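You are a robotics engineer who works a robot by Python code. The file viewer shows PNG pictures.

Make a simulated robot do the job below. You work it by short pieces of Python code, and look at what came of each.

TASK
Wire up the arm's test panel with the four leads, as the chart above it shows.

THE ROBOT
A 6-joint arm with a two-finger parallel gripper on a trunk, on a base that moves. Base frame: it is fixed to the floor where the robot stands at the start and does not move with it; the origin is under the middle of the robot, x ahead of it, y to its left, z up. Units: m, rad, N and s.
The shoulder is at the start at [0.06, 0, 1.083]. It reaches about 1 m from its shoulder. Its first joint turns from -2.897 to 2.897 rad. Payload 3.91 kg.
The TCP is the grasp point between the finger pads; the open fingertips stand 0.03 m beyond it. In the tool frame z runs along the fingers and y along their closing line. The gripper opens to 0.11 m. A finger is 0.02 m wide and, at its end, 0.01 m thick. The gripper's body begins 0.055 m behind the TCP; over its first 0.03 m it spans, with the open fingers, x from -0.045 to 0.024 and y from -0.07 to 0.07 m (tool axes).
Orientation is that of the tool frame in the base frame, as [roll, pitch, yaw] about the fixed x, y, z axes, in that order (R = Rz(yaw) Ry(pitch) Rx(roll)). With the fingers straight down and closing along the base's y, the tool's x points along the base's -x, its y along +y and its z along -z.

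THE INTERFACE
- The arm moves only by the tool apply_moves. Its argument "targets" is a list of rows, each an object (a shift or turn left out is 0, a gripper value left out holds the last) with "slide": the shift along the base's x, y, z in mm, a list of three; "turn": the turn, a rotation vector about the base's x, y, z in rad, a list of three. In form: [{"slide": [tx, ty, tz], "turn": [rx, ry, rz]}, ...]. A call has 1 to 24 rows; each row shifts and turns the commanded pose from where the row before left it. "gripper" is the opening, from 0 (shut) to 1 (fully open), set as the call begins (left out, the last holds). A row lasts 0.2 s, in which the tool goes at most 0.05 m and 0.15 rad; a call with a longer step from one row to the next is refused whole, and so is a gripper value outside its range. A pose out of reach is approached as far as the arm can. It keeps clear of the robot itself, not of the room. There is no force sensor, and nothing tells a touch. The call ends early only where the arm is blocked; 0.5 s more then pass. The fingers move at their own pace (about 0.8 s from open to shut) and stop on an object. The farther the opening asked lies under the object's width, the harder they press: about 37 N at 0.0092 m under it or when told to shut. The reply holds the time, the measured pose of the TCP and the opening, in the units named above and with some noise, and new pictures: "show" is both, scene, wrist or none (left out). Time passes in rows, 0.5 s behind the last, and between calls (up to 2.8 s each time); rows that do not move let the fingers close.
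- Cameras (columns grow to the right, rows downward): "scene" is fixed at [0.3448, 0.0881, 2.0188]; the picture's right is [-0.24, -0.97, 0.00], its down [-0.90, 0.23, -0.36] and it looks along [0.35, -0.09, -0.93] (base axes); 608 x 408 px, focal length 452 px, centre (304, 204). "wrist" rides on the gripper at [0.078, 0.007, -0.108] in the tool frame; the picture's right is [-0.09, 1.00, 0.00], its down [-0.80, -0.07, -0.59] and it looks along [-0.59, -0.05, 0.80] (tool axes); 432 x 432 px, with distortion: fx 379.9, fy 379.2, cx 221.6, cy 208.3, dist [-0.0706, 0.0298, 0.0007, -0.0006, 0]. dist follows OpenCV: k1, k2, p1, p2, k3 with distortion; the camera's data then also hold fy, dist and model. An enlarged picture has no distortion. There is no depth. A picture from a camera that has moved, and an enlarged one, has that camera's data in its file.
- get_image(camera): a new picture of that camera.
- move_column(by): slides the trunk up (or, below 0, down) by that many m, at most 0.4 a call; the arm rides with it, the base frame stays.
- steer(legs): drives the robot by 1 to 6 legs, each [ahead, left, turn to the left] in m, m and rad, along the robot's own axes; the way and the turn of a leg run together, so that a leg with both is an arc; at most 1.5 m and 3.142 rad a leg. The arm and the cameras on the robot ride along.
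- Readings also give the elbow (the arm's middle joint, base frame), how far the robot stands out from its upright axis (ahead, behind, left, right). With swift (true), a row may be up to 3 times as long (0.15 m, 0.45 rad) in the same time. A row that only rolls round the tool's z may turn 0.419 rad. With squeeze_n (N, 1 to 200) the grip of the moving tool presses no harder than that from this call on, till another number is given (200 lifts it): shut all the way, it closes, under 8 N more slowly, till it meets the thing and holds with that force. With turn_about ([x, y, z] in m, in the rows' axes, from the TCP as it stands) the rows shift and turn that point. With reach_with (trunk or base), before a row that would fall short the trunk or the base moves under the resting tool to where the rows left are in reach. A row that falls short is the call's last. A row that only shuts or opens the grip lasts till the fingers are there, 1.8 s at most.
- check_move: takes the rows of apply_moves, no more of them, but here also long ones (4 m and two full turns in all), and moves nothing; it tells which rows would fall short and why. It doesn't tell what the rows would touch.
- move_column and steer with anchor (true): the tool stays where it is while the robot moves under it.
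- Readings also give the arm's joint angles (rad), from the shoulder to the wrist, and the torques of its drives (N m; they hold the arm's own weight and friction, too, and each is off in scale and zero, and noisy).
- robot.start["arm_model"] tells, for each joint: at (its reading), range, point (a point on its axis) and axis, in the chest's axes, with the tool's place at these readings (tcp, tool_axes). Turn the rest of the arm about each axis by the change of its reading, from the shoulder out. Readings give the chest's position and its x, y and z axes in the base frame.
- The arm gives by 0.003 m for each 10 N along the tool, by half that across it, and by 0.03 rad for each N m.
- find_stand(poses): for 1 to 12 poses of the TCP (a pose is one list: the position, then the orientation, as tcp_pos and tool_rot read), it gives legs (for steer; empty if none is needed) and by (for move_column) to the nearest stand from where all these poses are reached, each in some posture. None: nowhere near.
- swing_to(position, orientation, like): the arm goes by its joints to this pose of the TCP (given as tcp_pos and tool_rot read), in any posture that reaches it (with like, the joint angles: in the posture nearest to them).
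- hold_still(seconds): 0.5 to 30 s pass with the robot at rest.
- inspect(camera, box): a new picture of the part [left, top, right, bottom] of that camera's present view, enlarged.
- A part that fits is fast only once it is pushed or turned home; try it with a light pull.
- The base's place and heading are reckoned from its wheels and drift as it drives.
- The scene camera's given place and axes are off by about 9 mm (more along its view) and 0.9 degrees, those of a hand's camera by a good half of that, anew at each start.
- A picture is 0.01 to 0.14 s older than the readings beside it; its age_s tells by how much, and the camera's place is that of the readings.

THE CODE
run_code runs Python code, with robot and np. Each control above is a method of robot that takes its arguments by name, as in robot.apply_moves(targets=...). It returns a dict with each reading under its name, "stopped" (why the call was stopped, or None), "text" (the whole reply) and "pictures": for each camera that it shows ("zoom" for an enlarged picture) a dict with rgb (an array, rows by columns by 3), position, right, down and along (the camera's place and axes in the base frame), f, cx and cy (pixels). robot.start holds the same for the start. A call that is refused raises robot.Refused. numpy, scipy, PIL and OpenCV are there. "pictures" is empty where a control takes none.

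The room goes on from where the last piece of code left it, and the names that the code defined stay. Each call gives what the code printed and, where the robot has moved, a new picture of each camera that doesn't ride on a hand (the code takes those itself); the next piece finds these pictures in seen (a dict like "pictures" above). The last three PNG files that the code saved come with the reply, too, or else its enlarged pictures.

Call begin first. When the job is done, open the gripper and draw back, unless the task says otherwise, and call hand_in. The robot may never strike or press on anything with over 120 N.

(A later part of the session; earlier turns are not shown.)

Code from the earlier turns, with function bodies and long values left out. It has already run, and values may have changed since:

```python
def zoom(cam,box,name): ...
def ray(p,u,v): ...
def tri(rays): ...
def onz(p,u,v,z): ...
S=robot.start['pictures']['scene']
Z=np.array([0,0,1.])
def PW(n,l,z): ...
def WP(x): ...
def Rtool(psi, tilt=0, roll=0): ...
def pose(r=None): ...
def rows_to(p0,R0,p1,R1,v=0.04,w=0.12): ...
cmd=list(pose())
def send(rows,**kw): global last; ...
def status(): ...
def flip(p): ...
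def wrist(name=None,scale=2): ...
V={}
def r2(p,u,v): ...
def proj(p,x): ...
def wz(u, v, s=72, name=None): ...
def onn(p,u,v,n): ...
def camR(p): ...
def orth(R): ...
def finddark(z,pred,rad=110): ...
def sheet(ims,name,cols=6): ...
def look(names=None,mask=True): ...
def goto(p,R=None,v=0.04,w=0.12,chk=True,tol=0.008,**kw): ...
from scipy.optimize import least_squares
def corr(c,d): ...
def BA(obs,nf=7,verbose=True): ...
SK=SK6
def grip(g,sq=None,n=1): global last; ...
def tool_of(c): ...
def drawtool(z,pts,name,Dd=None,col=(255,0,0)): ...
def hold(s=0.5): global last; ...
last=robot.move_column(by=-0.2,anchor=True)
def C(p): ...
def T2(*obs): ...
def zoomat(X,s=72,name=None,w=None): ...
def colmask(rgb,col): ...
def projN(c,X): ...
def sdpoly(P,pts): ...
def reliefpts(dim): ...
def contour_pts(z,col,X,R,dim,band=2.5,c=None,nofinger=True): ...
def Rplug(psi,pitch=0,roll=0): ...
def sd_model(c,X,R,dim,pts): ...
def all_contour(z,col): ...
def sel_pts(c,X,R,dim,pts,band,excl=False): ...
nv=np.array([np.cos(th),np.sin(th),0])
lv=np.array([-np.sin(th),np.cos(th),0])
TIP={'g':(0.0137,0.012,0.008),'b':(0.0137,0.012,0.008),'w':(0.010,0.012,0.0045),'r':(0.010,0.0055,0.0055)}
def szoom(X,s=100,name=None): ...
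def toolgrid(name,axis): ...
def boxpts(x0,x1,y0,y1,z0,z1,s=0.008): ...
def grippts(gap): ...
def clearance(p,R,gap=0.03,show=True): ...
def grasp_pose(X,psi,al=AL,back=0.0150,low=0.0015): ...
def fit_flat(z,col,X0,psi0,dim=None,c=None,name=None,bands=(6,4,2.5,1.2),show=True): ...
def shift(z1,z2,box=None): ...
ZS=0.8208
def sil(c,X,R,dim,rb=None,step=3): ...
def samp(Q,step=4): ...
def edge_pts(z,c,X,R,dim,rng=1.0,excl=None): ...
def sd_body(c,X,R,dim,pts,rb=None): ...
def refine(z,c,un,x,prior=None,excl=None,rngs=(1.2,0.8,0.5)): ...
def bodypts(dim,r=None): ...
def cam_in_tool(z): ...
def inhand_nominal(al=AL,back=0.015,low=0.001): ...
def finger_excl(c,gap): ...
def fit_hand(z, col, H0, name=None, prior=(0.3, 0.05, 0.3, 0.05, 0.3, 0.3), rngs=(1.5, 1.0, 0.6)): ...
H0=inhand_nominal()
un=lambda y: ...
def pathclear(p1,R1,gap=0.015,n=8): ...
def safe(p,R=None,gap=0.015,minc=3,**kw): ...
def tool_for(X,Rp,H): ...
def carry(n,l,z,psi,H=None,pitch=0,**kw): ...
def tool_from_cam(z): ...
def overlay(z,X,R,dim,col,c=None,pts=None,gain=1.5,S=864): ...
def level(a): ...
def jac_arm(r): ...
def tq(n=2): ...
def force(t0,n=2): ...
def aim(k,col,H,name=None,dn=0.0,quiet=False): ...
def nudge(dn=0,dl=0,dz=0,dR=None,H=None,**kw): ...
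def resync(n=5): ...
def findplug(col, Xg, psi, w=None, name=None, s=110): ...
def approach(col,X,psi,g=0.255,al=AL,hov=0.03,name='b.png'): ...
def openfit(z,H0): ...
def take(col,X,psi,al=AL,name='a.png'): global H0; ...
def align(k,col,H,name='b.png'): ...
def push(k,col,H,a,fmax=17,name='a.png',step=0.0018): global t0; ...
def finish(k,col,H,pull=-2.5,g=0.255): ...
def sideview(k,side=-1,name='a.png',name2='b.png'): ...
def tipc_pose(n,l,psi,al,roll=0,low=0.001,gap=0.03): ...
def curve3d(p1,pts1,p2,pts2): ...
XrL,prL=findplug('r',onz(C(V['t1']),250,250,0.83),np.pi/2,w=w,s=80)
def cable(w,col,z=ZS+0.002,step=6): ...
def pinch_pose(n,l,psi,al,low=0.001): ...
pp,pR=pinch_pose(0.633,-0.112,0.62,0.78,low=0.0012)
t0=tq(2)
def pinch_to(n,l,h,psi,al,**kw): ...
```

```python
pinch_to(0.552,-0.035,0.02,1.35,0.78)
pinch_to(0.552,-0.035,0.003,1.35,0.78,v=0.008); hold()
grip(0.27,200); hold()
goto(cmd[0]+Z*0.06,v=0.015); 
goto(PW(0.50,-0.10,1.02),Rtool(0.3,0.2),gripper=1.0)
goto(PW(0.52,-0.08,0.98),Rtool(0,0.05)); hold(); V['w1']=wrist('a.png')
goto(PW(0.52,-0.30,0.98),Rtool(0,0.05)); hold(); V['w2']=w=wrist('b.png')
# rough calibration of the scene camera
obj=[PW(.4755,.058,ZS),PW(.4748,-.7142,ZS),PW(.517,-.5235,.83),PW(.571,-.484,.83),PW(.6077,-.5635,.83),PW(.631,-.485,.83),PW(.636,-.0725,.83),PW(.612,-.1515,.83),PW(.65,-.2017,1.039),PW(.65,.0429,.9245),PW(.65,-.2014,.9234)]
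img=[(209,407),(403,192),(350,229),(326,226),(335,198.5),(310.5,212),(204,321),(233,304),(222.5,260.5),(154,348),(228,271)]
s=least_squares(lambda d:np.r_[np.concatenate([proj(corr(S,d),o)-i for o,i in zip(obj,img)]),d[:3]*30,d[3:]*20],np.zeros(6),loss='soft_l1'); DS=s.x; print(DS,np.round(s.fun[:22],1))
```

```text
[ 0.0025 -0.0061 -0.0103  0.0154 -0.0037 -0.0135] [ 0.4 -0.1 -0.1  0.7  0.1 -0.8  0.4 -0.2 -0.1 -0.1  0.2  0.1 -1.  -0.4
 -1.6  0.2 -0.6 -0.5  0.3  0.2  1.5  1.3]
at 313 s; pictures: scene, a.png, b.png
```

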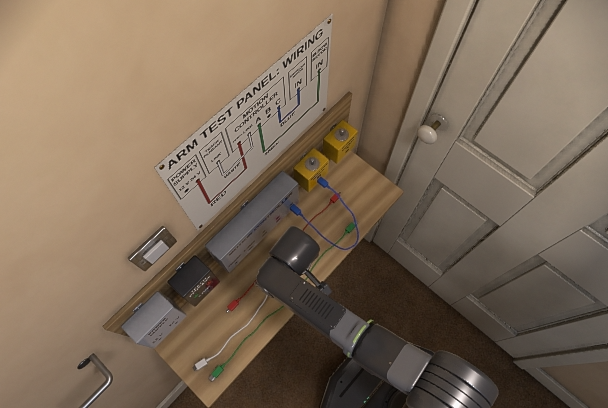

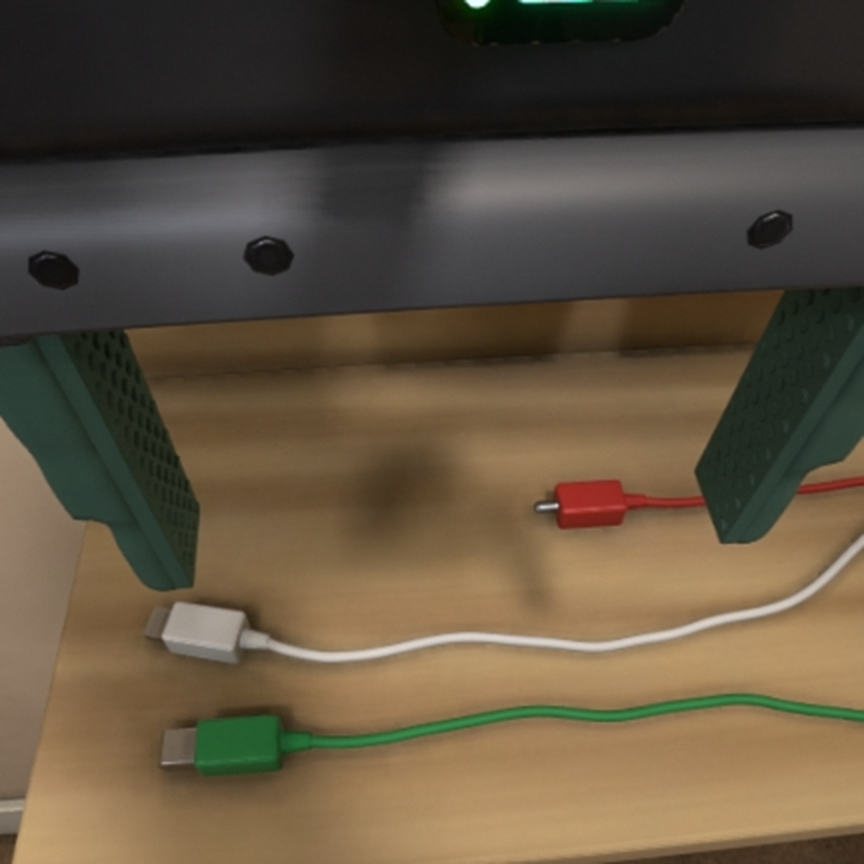

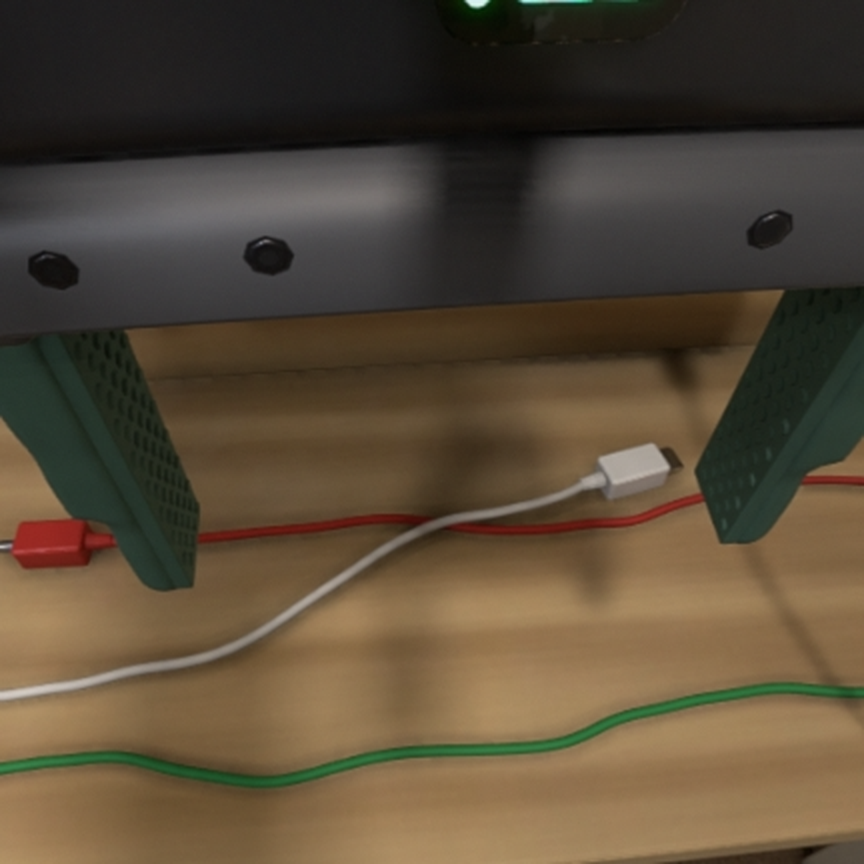

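```python
XwR,pwR=findplug('w',onz(C(w),317,236,0.83),-1.35,w=w,s=80)
print(np.round(cable(w,'r',step=16),3).tolist())
cen=WP(XwR-Rplug(pwR)[:,0]*0.015); print(cen)
psi=-0.92; al=0.78
pp,pR=pinch_pose(cen[0]-0.001*np.cos(psi),cen[1]-0.001*np.sin(psi),psi,al,low=0.005); clearance(pp,pR,0.034); clearance(pp+Z*0.02,pR,0.034)
safe(PW(0.54,-0.31,0.97),Rtool(-0.6,0.5),gap=0.034,gripper=0.32)
safe(pp+Z*0.05-nv*0.04+lv*0.02,pR,gap=0.034)
safe(pp+Z*0.015,gap=0.034,v=0.015); hold(); status()
w=wrist('a.png')
```

```text
plug w [ 626.6 -407.9] psi -1.352 res 0.05 127
[[0.611, -0.173], [0.609, -0.213], [0.609, -0.226], [0.61, -0.239], [0.61, -0.252], [0.61, -0.265], [0.612, -0.278], [0.611, -0.292], [0.61, -0.305], [0.604, -0.318], [0.603, -0.331], [0.601, -0.344], [0.6, -0.357], [0.601, -0.371], [0.601, -0.384], [0.603, -0.399], [0.608, -0.414], [0.614, -0.474], [0.613, -0.488]]
[ 0.6233 -0.3932  0.8275]
clear mm {'fing/shelf': 4.5, 'body/mc': 2.9}
clear mm {'body/mc': -1.7}
Traceback (most recent call last):
  File "code50", line 9, in <module>
    safe(pp+Z*0.015,gap=0.034,v=0.015); hold(); status()
    ~~~~^^^^^^^^^^^^^^^^^^^^^^^^^^^^^^
  File "code29", line 32, in safe
    if bad: raise RuntimeError('too close %s'%m)
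            ^^^^^^^^^^^^^^^^^^^^^^^^^^^^^^^^^^^^
RuntimeError: too close {'body/mc': -1.7, 'fing/shelf': 19.5}
at 317 s; pictures: scene, 738_zoom.png
```

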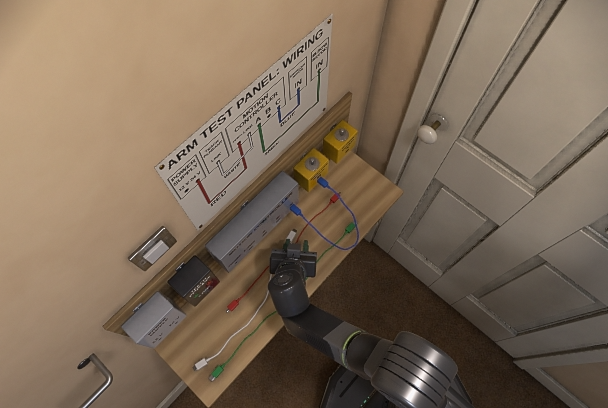

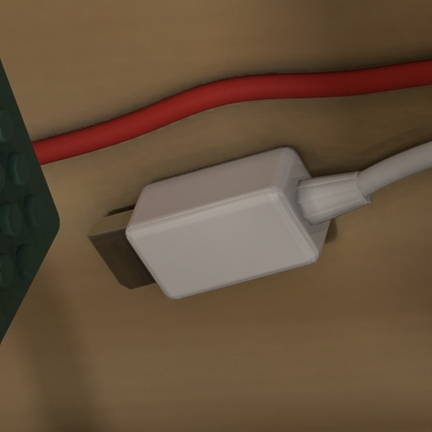

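```python
psi=-0.76; al=0.78
pp,pR=pinch_pose(cen[0]-0.001*np.cos(psi),cen[1]-0.001*np.sin(psi),psi,al,low=0.0045); clearance(pp,pR,0.038); clearance(pp+Z*0.02,pR,0.038)
safe(cmd[0],pR,gap=0.038,gripper=0.345)
safe(pp+Z*0.016,gap=0.038,v=0.015); hold(); status()
w=wrist('a.png')
```

```text
clear mm {'fing/shelf': 4.0, 'body/mc': 12.6}
clear mm {'body/mc': 8.9}
tcp(n,l,z) [ 0.6138 -0.3839  0.8685] err mm [ 1.3941 -1.0199 -1.1602] rot err [0.0021 0.0017 0.0002] gap 0.0379 q [-0.007, 0.555, 0.0, 1.864, -1.396, 0.508, 1.96]
at 319 s; pictures: scene, a.png
```

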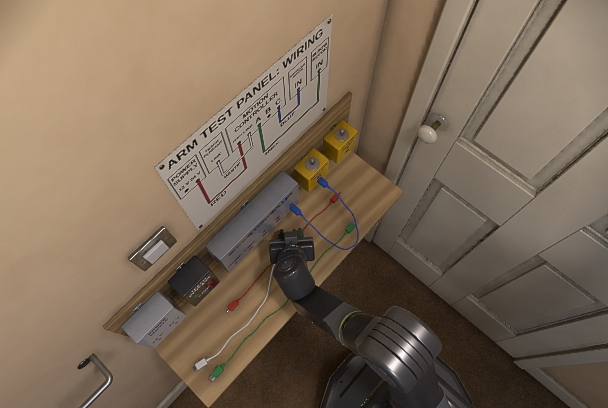

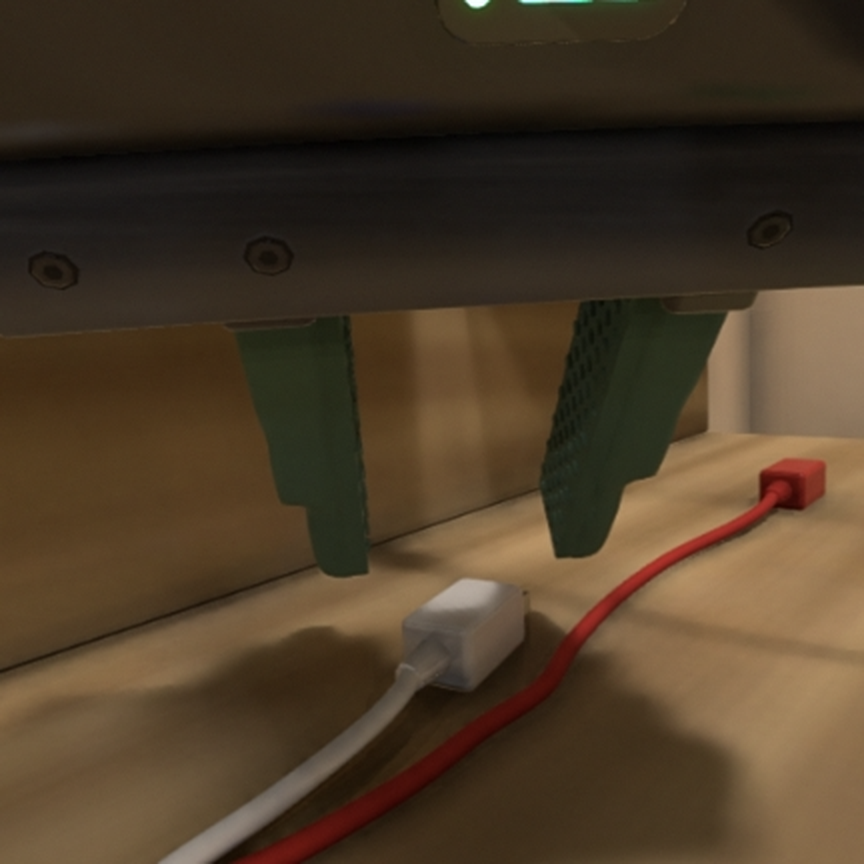

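```python
t0=tq(2); safe(pp+Z*0.0005,gap=0.038,v=0.005); print(force(t0,1))
print(grip(0,7)); hold(); print(last['finger_gap']); z1=wz(228,260,150)
print(grip(0,20)); hold()
safe(cmd[0]+Z*0.02-nv*0.005,v=0.008); hold(); print(last['finger_gap']); z2=wz(228,260,150)
sheet([z1['rgb'],z2['rgb']],'a.png',2)
```

```text
[-1.   0.3  0.5]
0.0155
0.0154
0.0153
0.0153
at 328 s; pictures: scene, a.png
```

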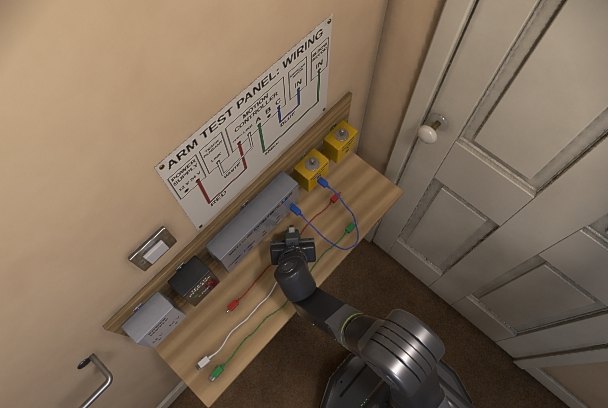

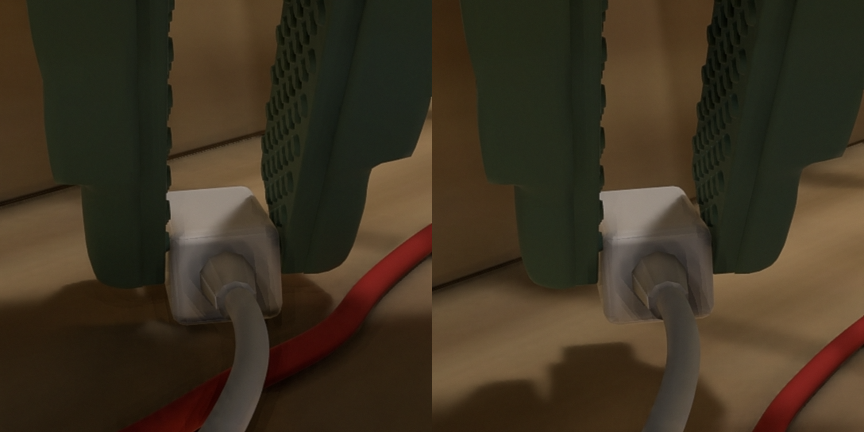

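```python
pinch_to(0.60,-0.395,0.04,-0.9,0.78)
pinch_to(0.56,-0.402,0.03,-1.35,0.78)
pinch_to(0.56,-0.402,0.0058,-1.35,0.78,v=0.006); hold()
grip(0.27,200); hold()
goto(cmd[0]-cmd[1][:,2]*0.06,v=0.015)
safe(PW(0.53,-0.28,1.0),Rtool(-0.5,0.3),gap=0.11,gripper=1.0)
safe(PW(0.52,-0.28,0.98),Rtool(0,0.05),gap=0.11); hold(); w=wrist('a.png')
```

```text
at 338 s; pictures: scene, a.png
```

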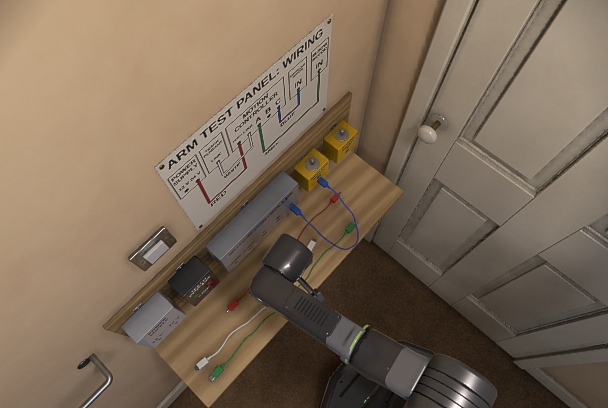

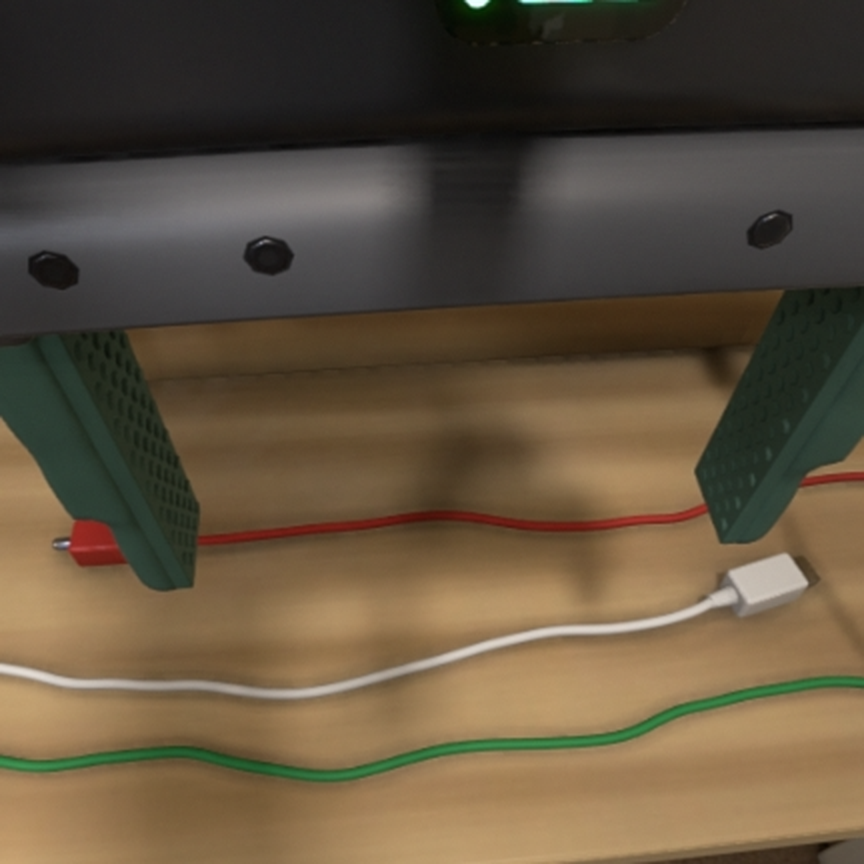

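```python
def coarse(X,ps,psi,al,low=0.002,g=0.345,back=0.016,name='a.png'):
    cen=WP(X-Rplug(ps)[:,0]*back)
    pp,pR=pinch_pose(cen[0],cen[1],psi,al,low=low); clearance(pp,pR,g*.11); clearance(pp+Z*0.02,pR,g*.11)
    safe(pp+Z*0.07-nv*0.04,pR,gap=g*.11,gripper=g)
    safe(pp+Z*0.016,gap=g*.11,v=0.015); hold(); wrist(name); return pp,pR
safe(PW(0.53,-0.2,0.98),Rtool(0.5,0.4),gap=0.11)
pp,pR=coarse(XrL,prL,0.92,0.72)
```

```text
clear mm {'fing/shelf': 1.5, 'body/mc': 9.8}
clear mm {'body/mc': 5.7}
at 343 s; pictures: scene, a.png
```

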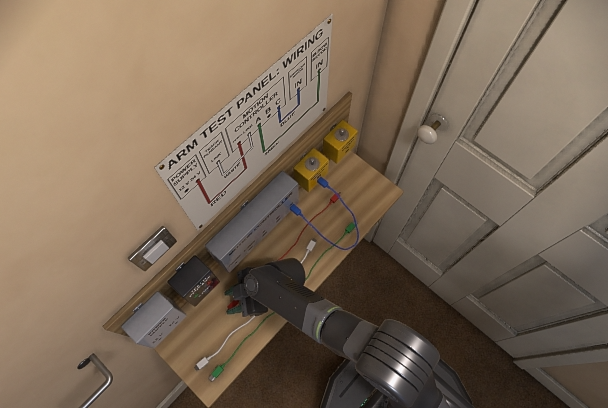

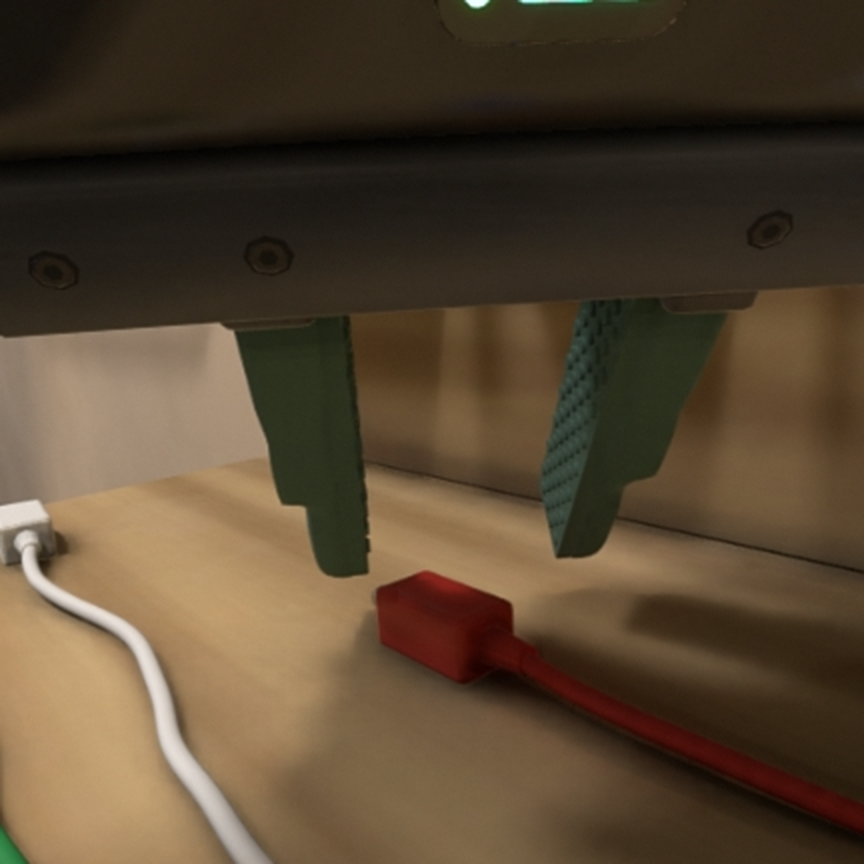

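```python
t0=tq(2); safe(pp,gap=0.038,v=0.005); print(force(t0,1))
print(grip(0,7)); print(grip(0,20)); hold()
pinch_to(0.606,-0.14,0.012,0.95,0.72)
pinch_to(0.60,0.012,0.012,1.0,0.72); hold(); print(last['finger_gap']); w=wrist('a.png')
szoom(PW(0.58,-0.25,0.83),230,'b.png')
```

```text
[-0.7 -0.3  1. ]
0.0155
0.015
0.015
at 354 s; pictures: scene, a.png, b.png
```

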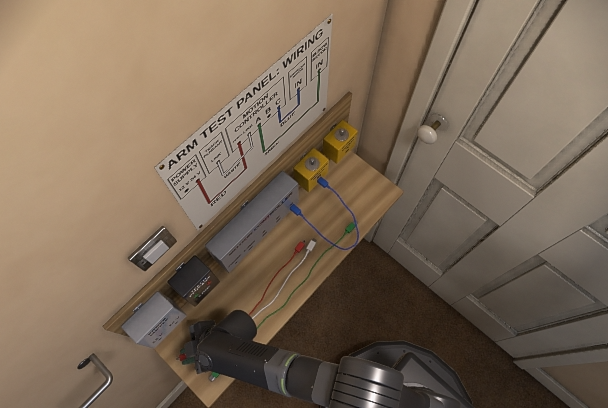

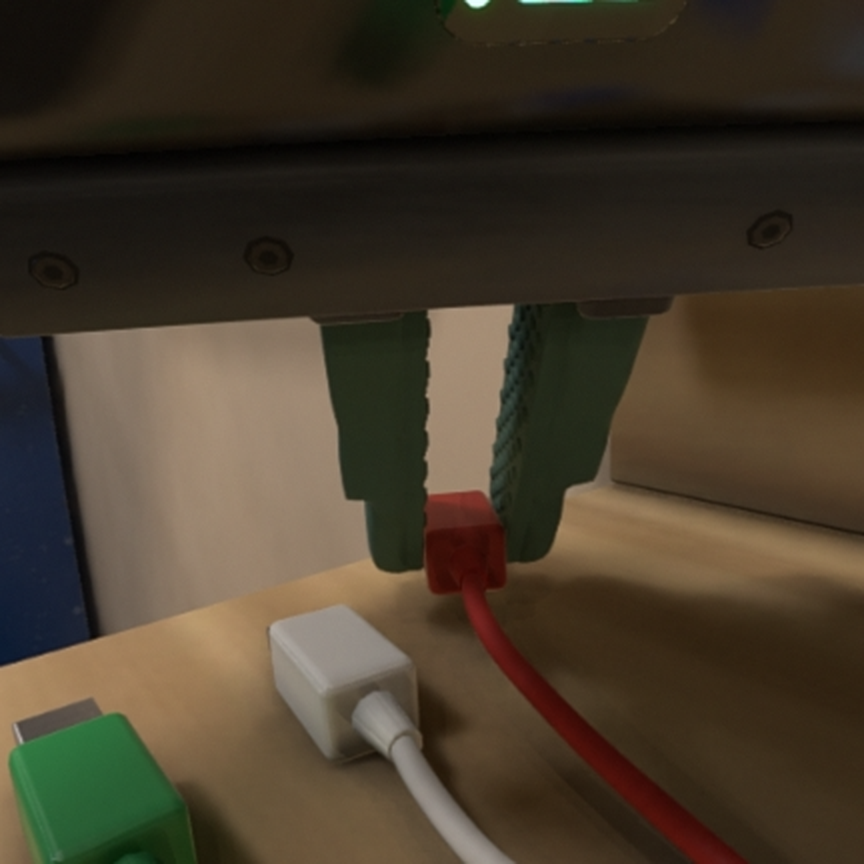

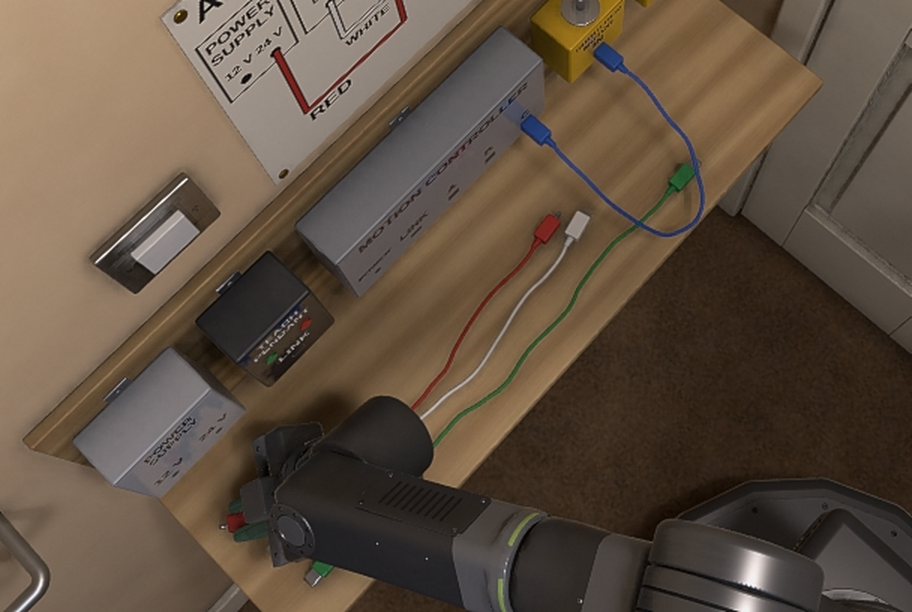

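```python
pinch_to(0.602,0.035,0.012,1.0,0.72)
pinch_to(0.602,0.033,0.0026,1.0,0.72,v=0.005); hold()
grip(0.25,200); hold()
goto(cmd[0]-cmd[1][:,2]*0.06,v=0.015)
safe(PW(0.52,-0.04,1.0),Rtool(0.4,0.3),gap=0.11,gripper=1.0)
safe(PW(0.52,-0.02,0.98),Rtool(0,0.05),gap=0.11); hold(); w=wrist('a.png'); V['x1']=w
safe(PW(0.50,-0.36,1.0),Rtool(0,0.05),gap=0.11); hold(); w=wrist('b.png'); V['x2']=w
```

```text
at 367 s; pictures: scene, a.png, b.png
```

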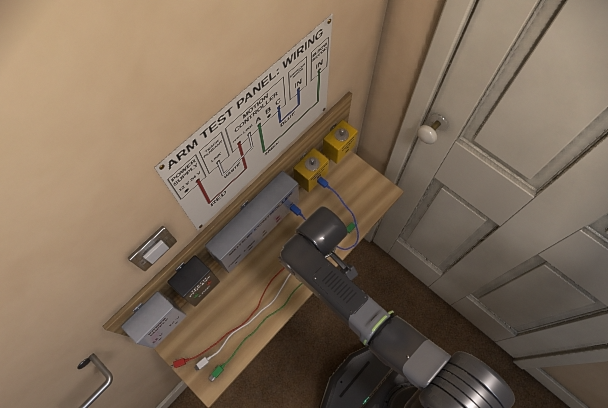

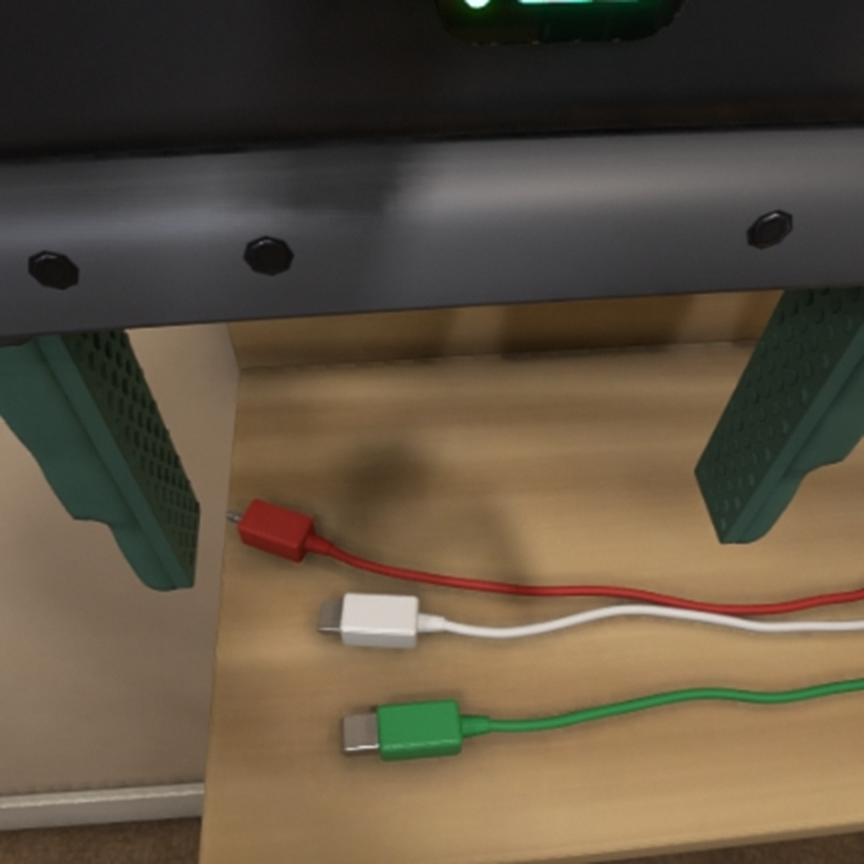

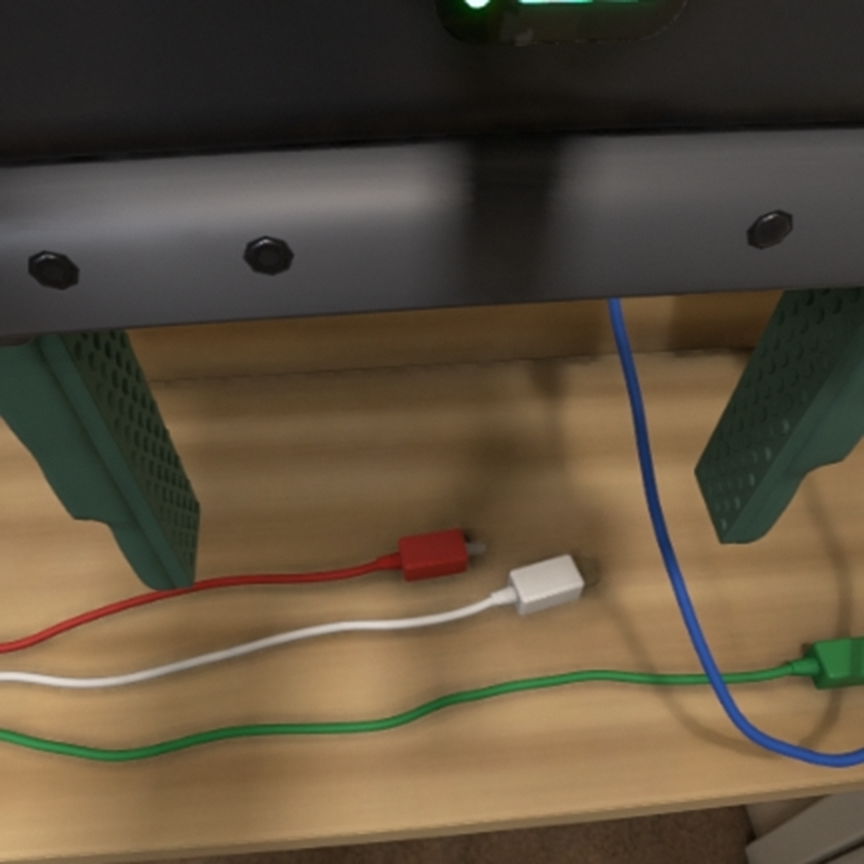

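```python
TIP['w']=(0.0097,0.012,0.0045); TIP['r']=(0.0097,0.0055,0.0055)
XwR,pwR=findplug('w',onz(C(w),273,292,0.83),-1.35,w=w,s=70)
XrR,prR=findplug('r',onz(C(w),216,277,0.83),-1.5,w=w,s=70)
safe(PW(0.53,-0.35,1.0),Rtool(-1.0,0.4),gap=0.11,gripper=0.24)
Xh,psih=approach('w',XwR,pwR,g=0.24)
```

```text
plug w [ 566.6 -423.2] psi -1.363 res 0.081 151
plug r [ 583.9 -378.5] psi -1.475 res 0.043 148
clear mm {'fing/shelf': 0.5}
hover fit [ 567.9 -423.3] -1.352 0.062 154
at 372 s; pictures: scene, b.png, c.png
```

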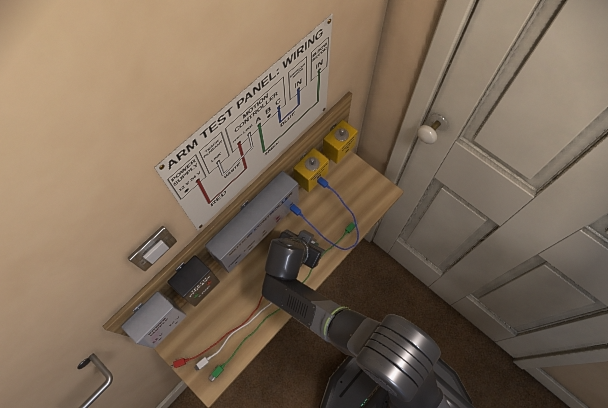

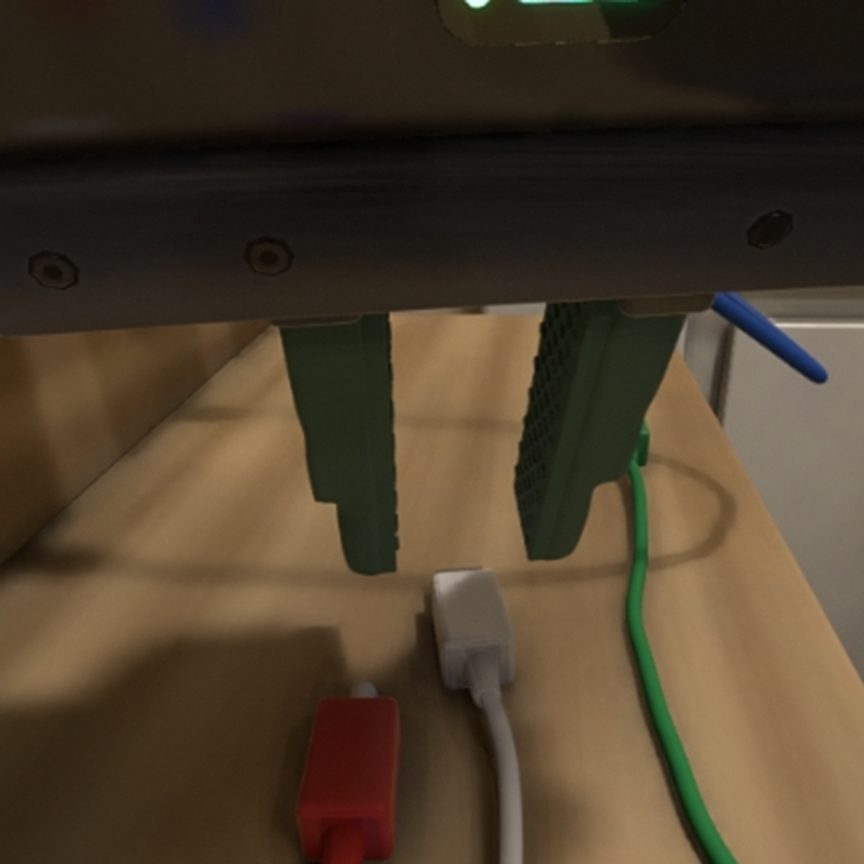

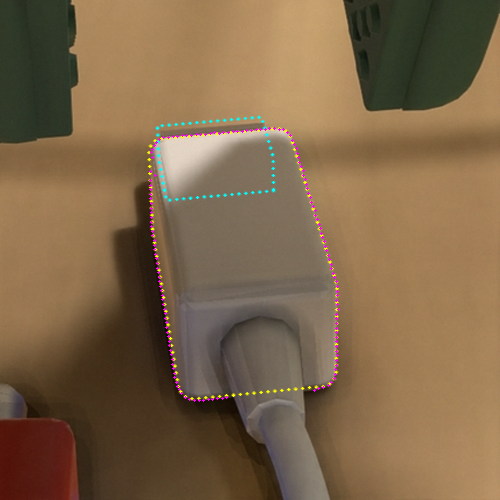

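```python
H=take('w',(Xh+XwR)/2,psih); print(H0[1].T@(H[0]-H0[0])*1000)
```

```text
touch force [-0.8  1.1  1.2]
open fit [-2.04 -1.51  0.67] [-0.007 -0.002  0.012] 0.04 177
open fit [-1.69 -0.5   0.02] [-0.005 -0.002  0.012] 0.04 174
gap 0.0154 0.0147
hand shift mm [0.06 0.11 0.28] pitch(down+),yaw,roll [ 0.001  0.004 -0.011] res 0.054 106
[-1.6361  0.4078  0.3008]
at 380 s; pictures: scene, a.png
```

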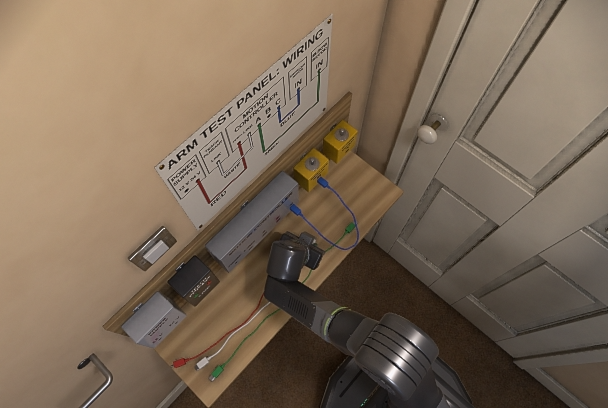

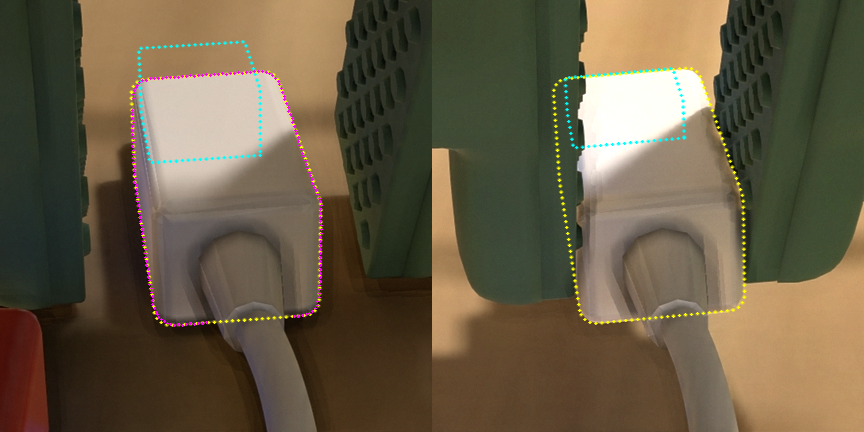

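```python
s=WP(SK['LINK'])
carry(0.57,-0.385,0.90,-1.1,H)
carry(0.595,-0.33,s[2],-0.5,H)
carry(0.617,s[1],s[2],0,H); hold(); status()
w=wrist('a.png'); fit_hand(wz(228,265,100),'w',H,prior=(1,0.05,0.3,0.3,0.3,0.3))
a=align('LINK','w',H)
```

```text
tcp(n,l,z) [ 0.592  -0.2802  0.9692] err mm [ 2.7338 -1.3769 -0.9852] rot err [-0.005  -0.0004 -0.0028] gap 0.0147 q [-0.147, 0.316, 0.0, 1.587, -0.089, 0.745, 0.19]
hand shift mm [ 0.03 -0.07 -0.01] pitch(down+),yaw,roll [-0.008 -0.004  0.006] res 0.044 98
LINK tip gap 17.5 (cmd 19.8); hole dl 1.75 dz 1.00; score 2.01; ypr [-0.002  0.001 -0.007]
LINK tip gap 13.8 (cmd 14.3); hole dl 0.10 dz -0.45; score 1.76; ypr [-0.002 -0.001  0.007]
LINK tip gap 4.6 (cmd 5.5); hole dl -0.50 dz -0.35; score 1.58; ypr [-0.005 -0.     0.007]
at 388 s; pictures: scene, a.png, b.png
```

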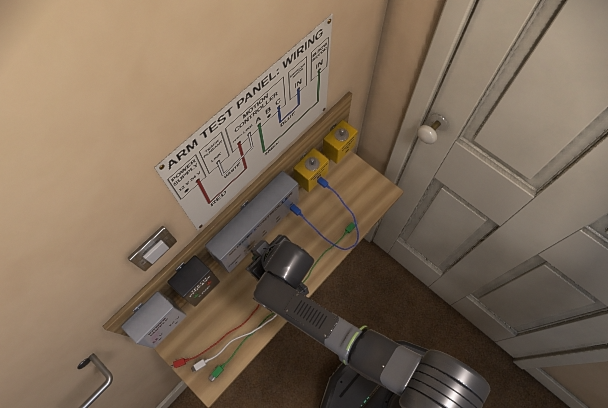

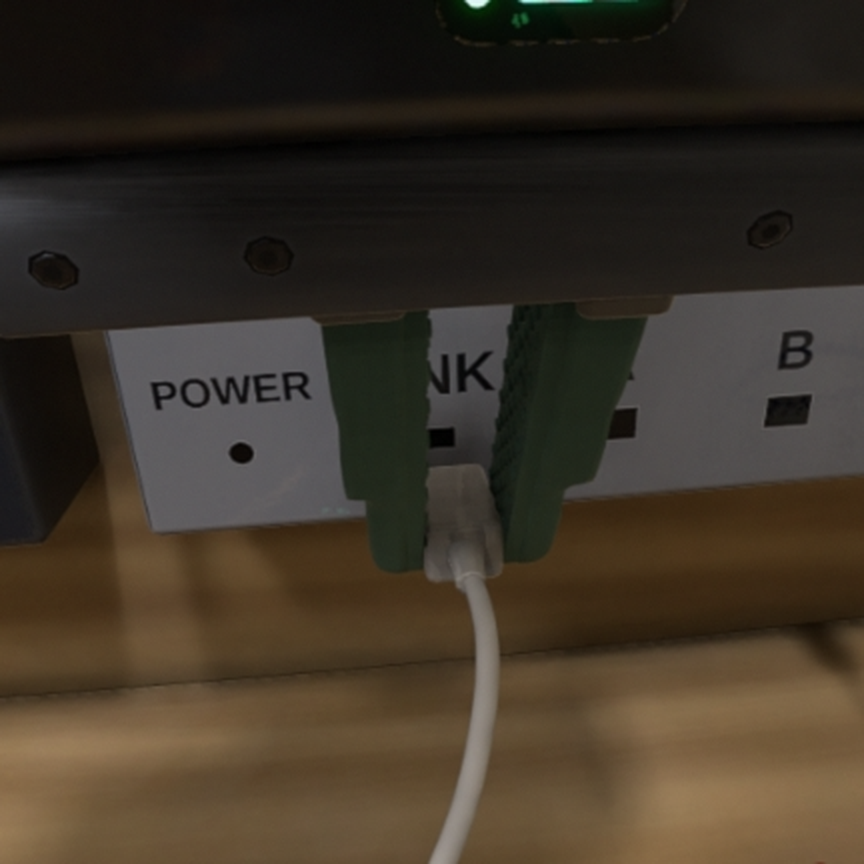

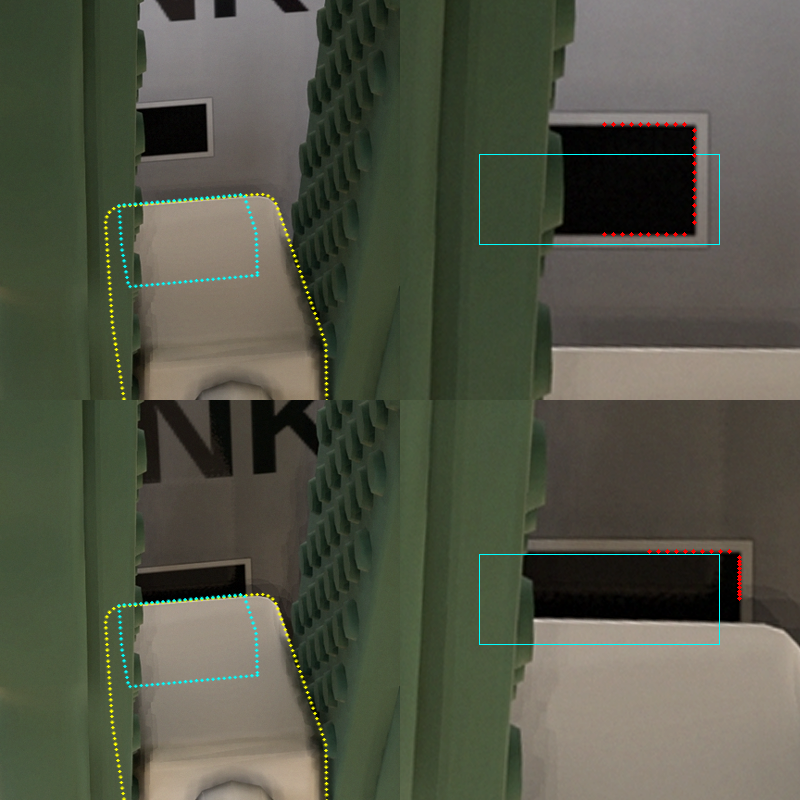

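```python
a=push('LINK','w',H,a)
```

```text
gap -0.1 cmd 1.9 [-0.2  0.2  0.3] [ 0.3 -0.2]
gap -2.3 cmd 0.1 [-0.4 -0.1 -1.5] [0.2 0.8]
gap -2.8 cmd -1.7 [ 1.9  0.3 -1.1] [0.1 0.4]
gap -4.3 cmd -3.5 [ 4.   0.1 -0.6] 
gap -4.5 cmd -5.3 [ 5.9  0.  -0.4] 
gap -5.8 cmd -7.1 [ 8.2  0.  -0.8] 
gap -6.2 cmd -8.9 [ 9.8 -0.1 -0.9] 
gap -9.9 cmd -10.7 [ 8.1  0.  -0.9] 
gap -9.4 cmd -12.5 [ 8.9  0.  -0.6] 
gap -9.8 cmd -14.3 [13.4  1.4 -0.1] 
gap -11.8 cmd -16.1 [16.2  1.   0.3] 
gap -10.9 cmd -17.9 [22.5  0.8  0.2]
at 414 s; pictures: scene, a.png
```

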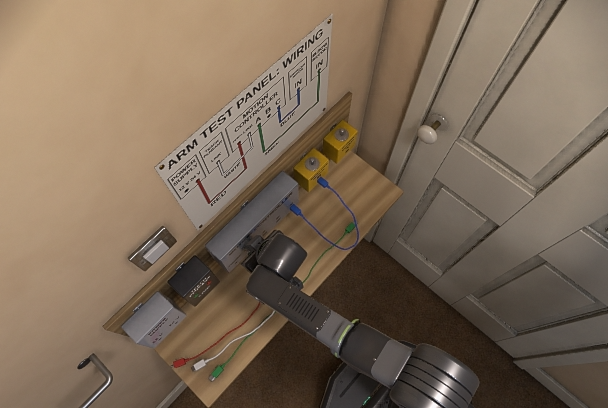

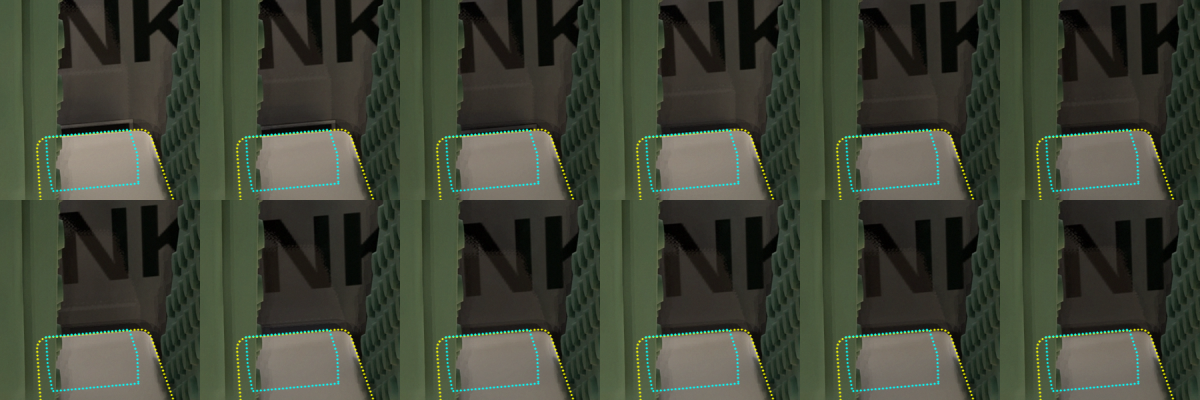

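```python
finish('LINK','w',H,pull=-2.0)
w=sideview('LINK',name=None)
safe(PW(0.50,-0.15,1.05),Rtool(0,0.1),gap=0.11)
safe(PW(0.50,-0.04,0.99),Rtool(0,0.05),gap=0.11); hold(); w=wrist('a.png')
```

```text
pull test [-0.4  2.8 -0.5] (0, -3, 0.944)
pull test [-2.8  0.9 -1.5] (-1, -4, 0.943)
re-press [11.7  1.9 -1.1] (0, -2, 0.968)
eased [ 3.   0.9 -1. ]
at 433 s; pictures: scene, b.png, a.png
```

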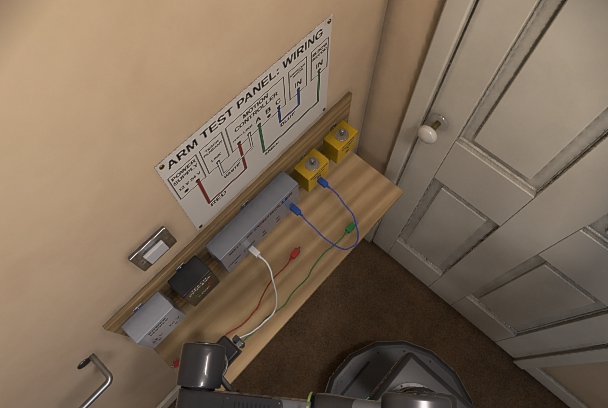

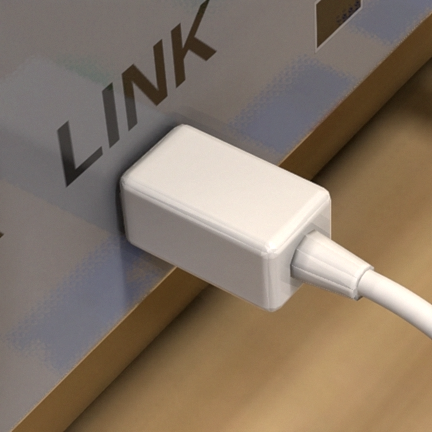

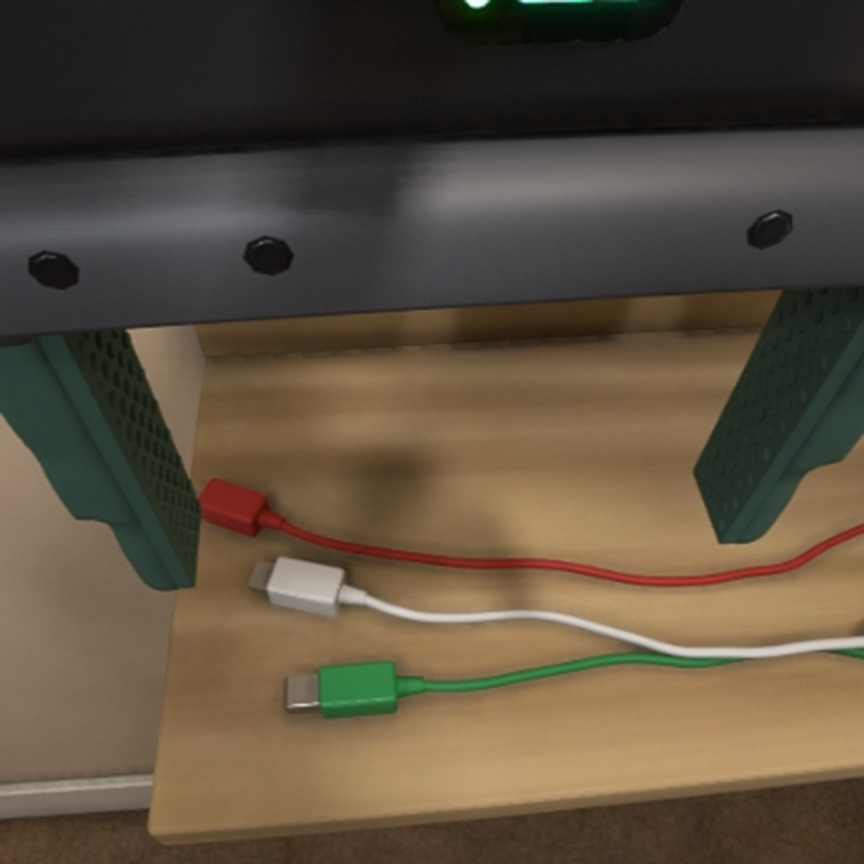

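```python
XwL,pwL=findplug('w',onz(C(w),153,293,0.83),1.35,w=w,s=70)
XrL,prL=findplug('r',onz(C(w),117,254,0.83),1.2,w=w,s=70)
print(np.round(cable(w,'r',step=10),3).tolist()[:6])
safe(PW(0.53,-0.02,1.0),Rtool(1.0,0.4),gap=0.11,gripper=0.21)
Xh,psih=approach('w',XwL,pwL,g=0.21)
```

```text
plug w [568.6  20.5] psi 1.268 res 0.109 159
plug r [611.8  51.2] psi 1.108 res 0.038 139
[[0.601, 0.023], [0.595, 0.015], [0.59, 0.006], [0.586, -0.002], [0.584, -0.01], [0.581, -0.019]]
clear mm {'fing/shelf': 0.5}
hover fit [568.2  16.9] 1.268 0.056 157
at 438 s; pictures: scene, b.png, c.png
```

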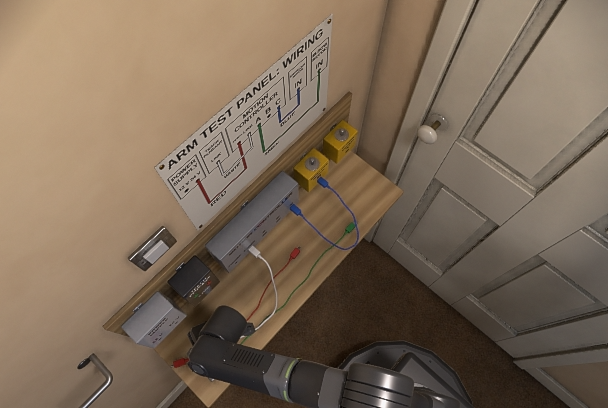

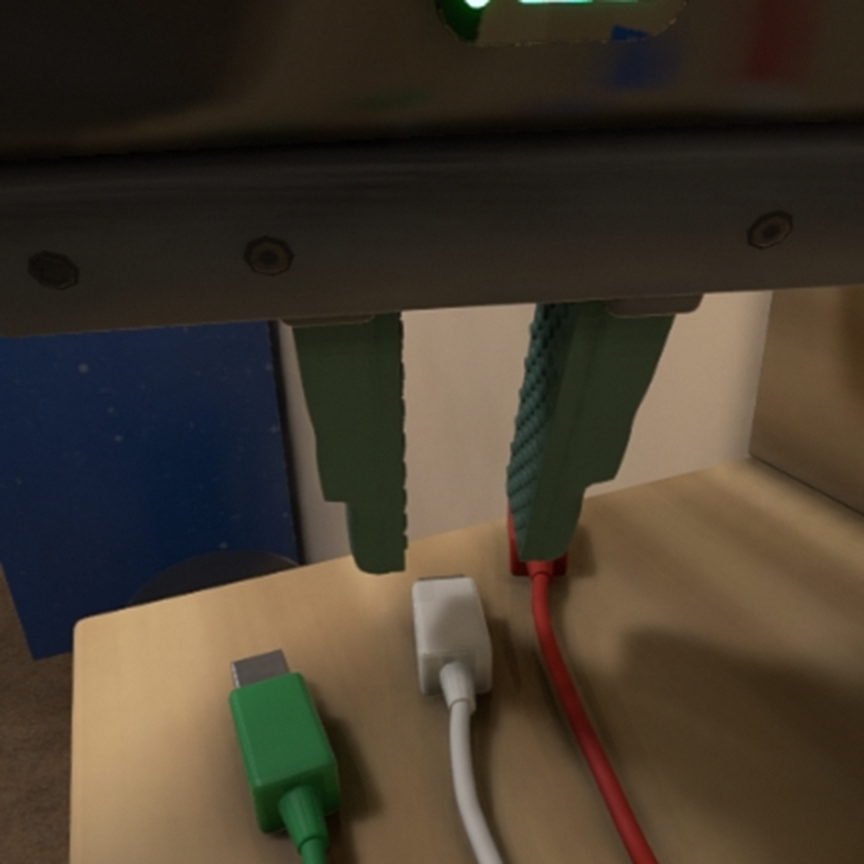

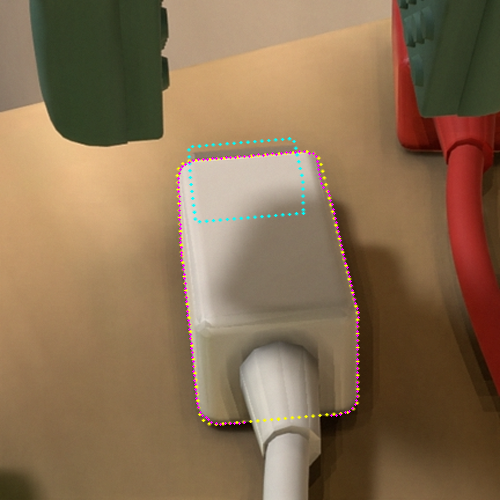

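```python
H=take('w',Xh*0.6+XwL*0.4,psih); print(H0[1].T@(H[0]-H0[0])*1000)
```

```text
touch force [ 0.5  0.2 -3.3]
open fit [-1.22  3.04 -0.68] [0.    0.214 0.117] 0.173 121
open fit [ 0.74  1.33 -1.56] [-0.01   0.001  0.014] 0.033 174
gap 0.0156 0.0148
hand shift mm [ 0.03 -0.16  0.01] pitch(down+),yaw,roll [-0.015 -0.003 -0.004] res 0.055 107
[ 0.7748  0.1431 -1.5521]
at 446 s; pictures: scene, a.png
```

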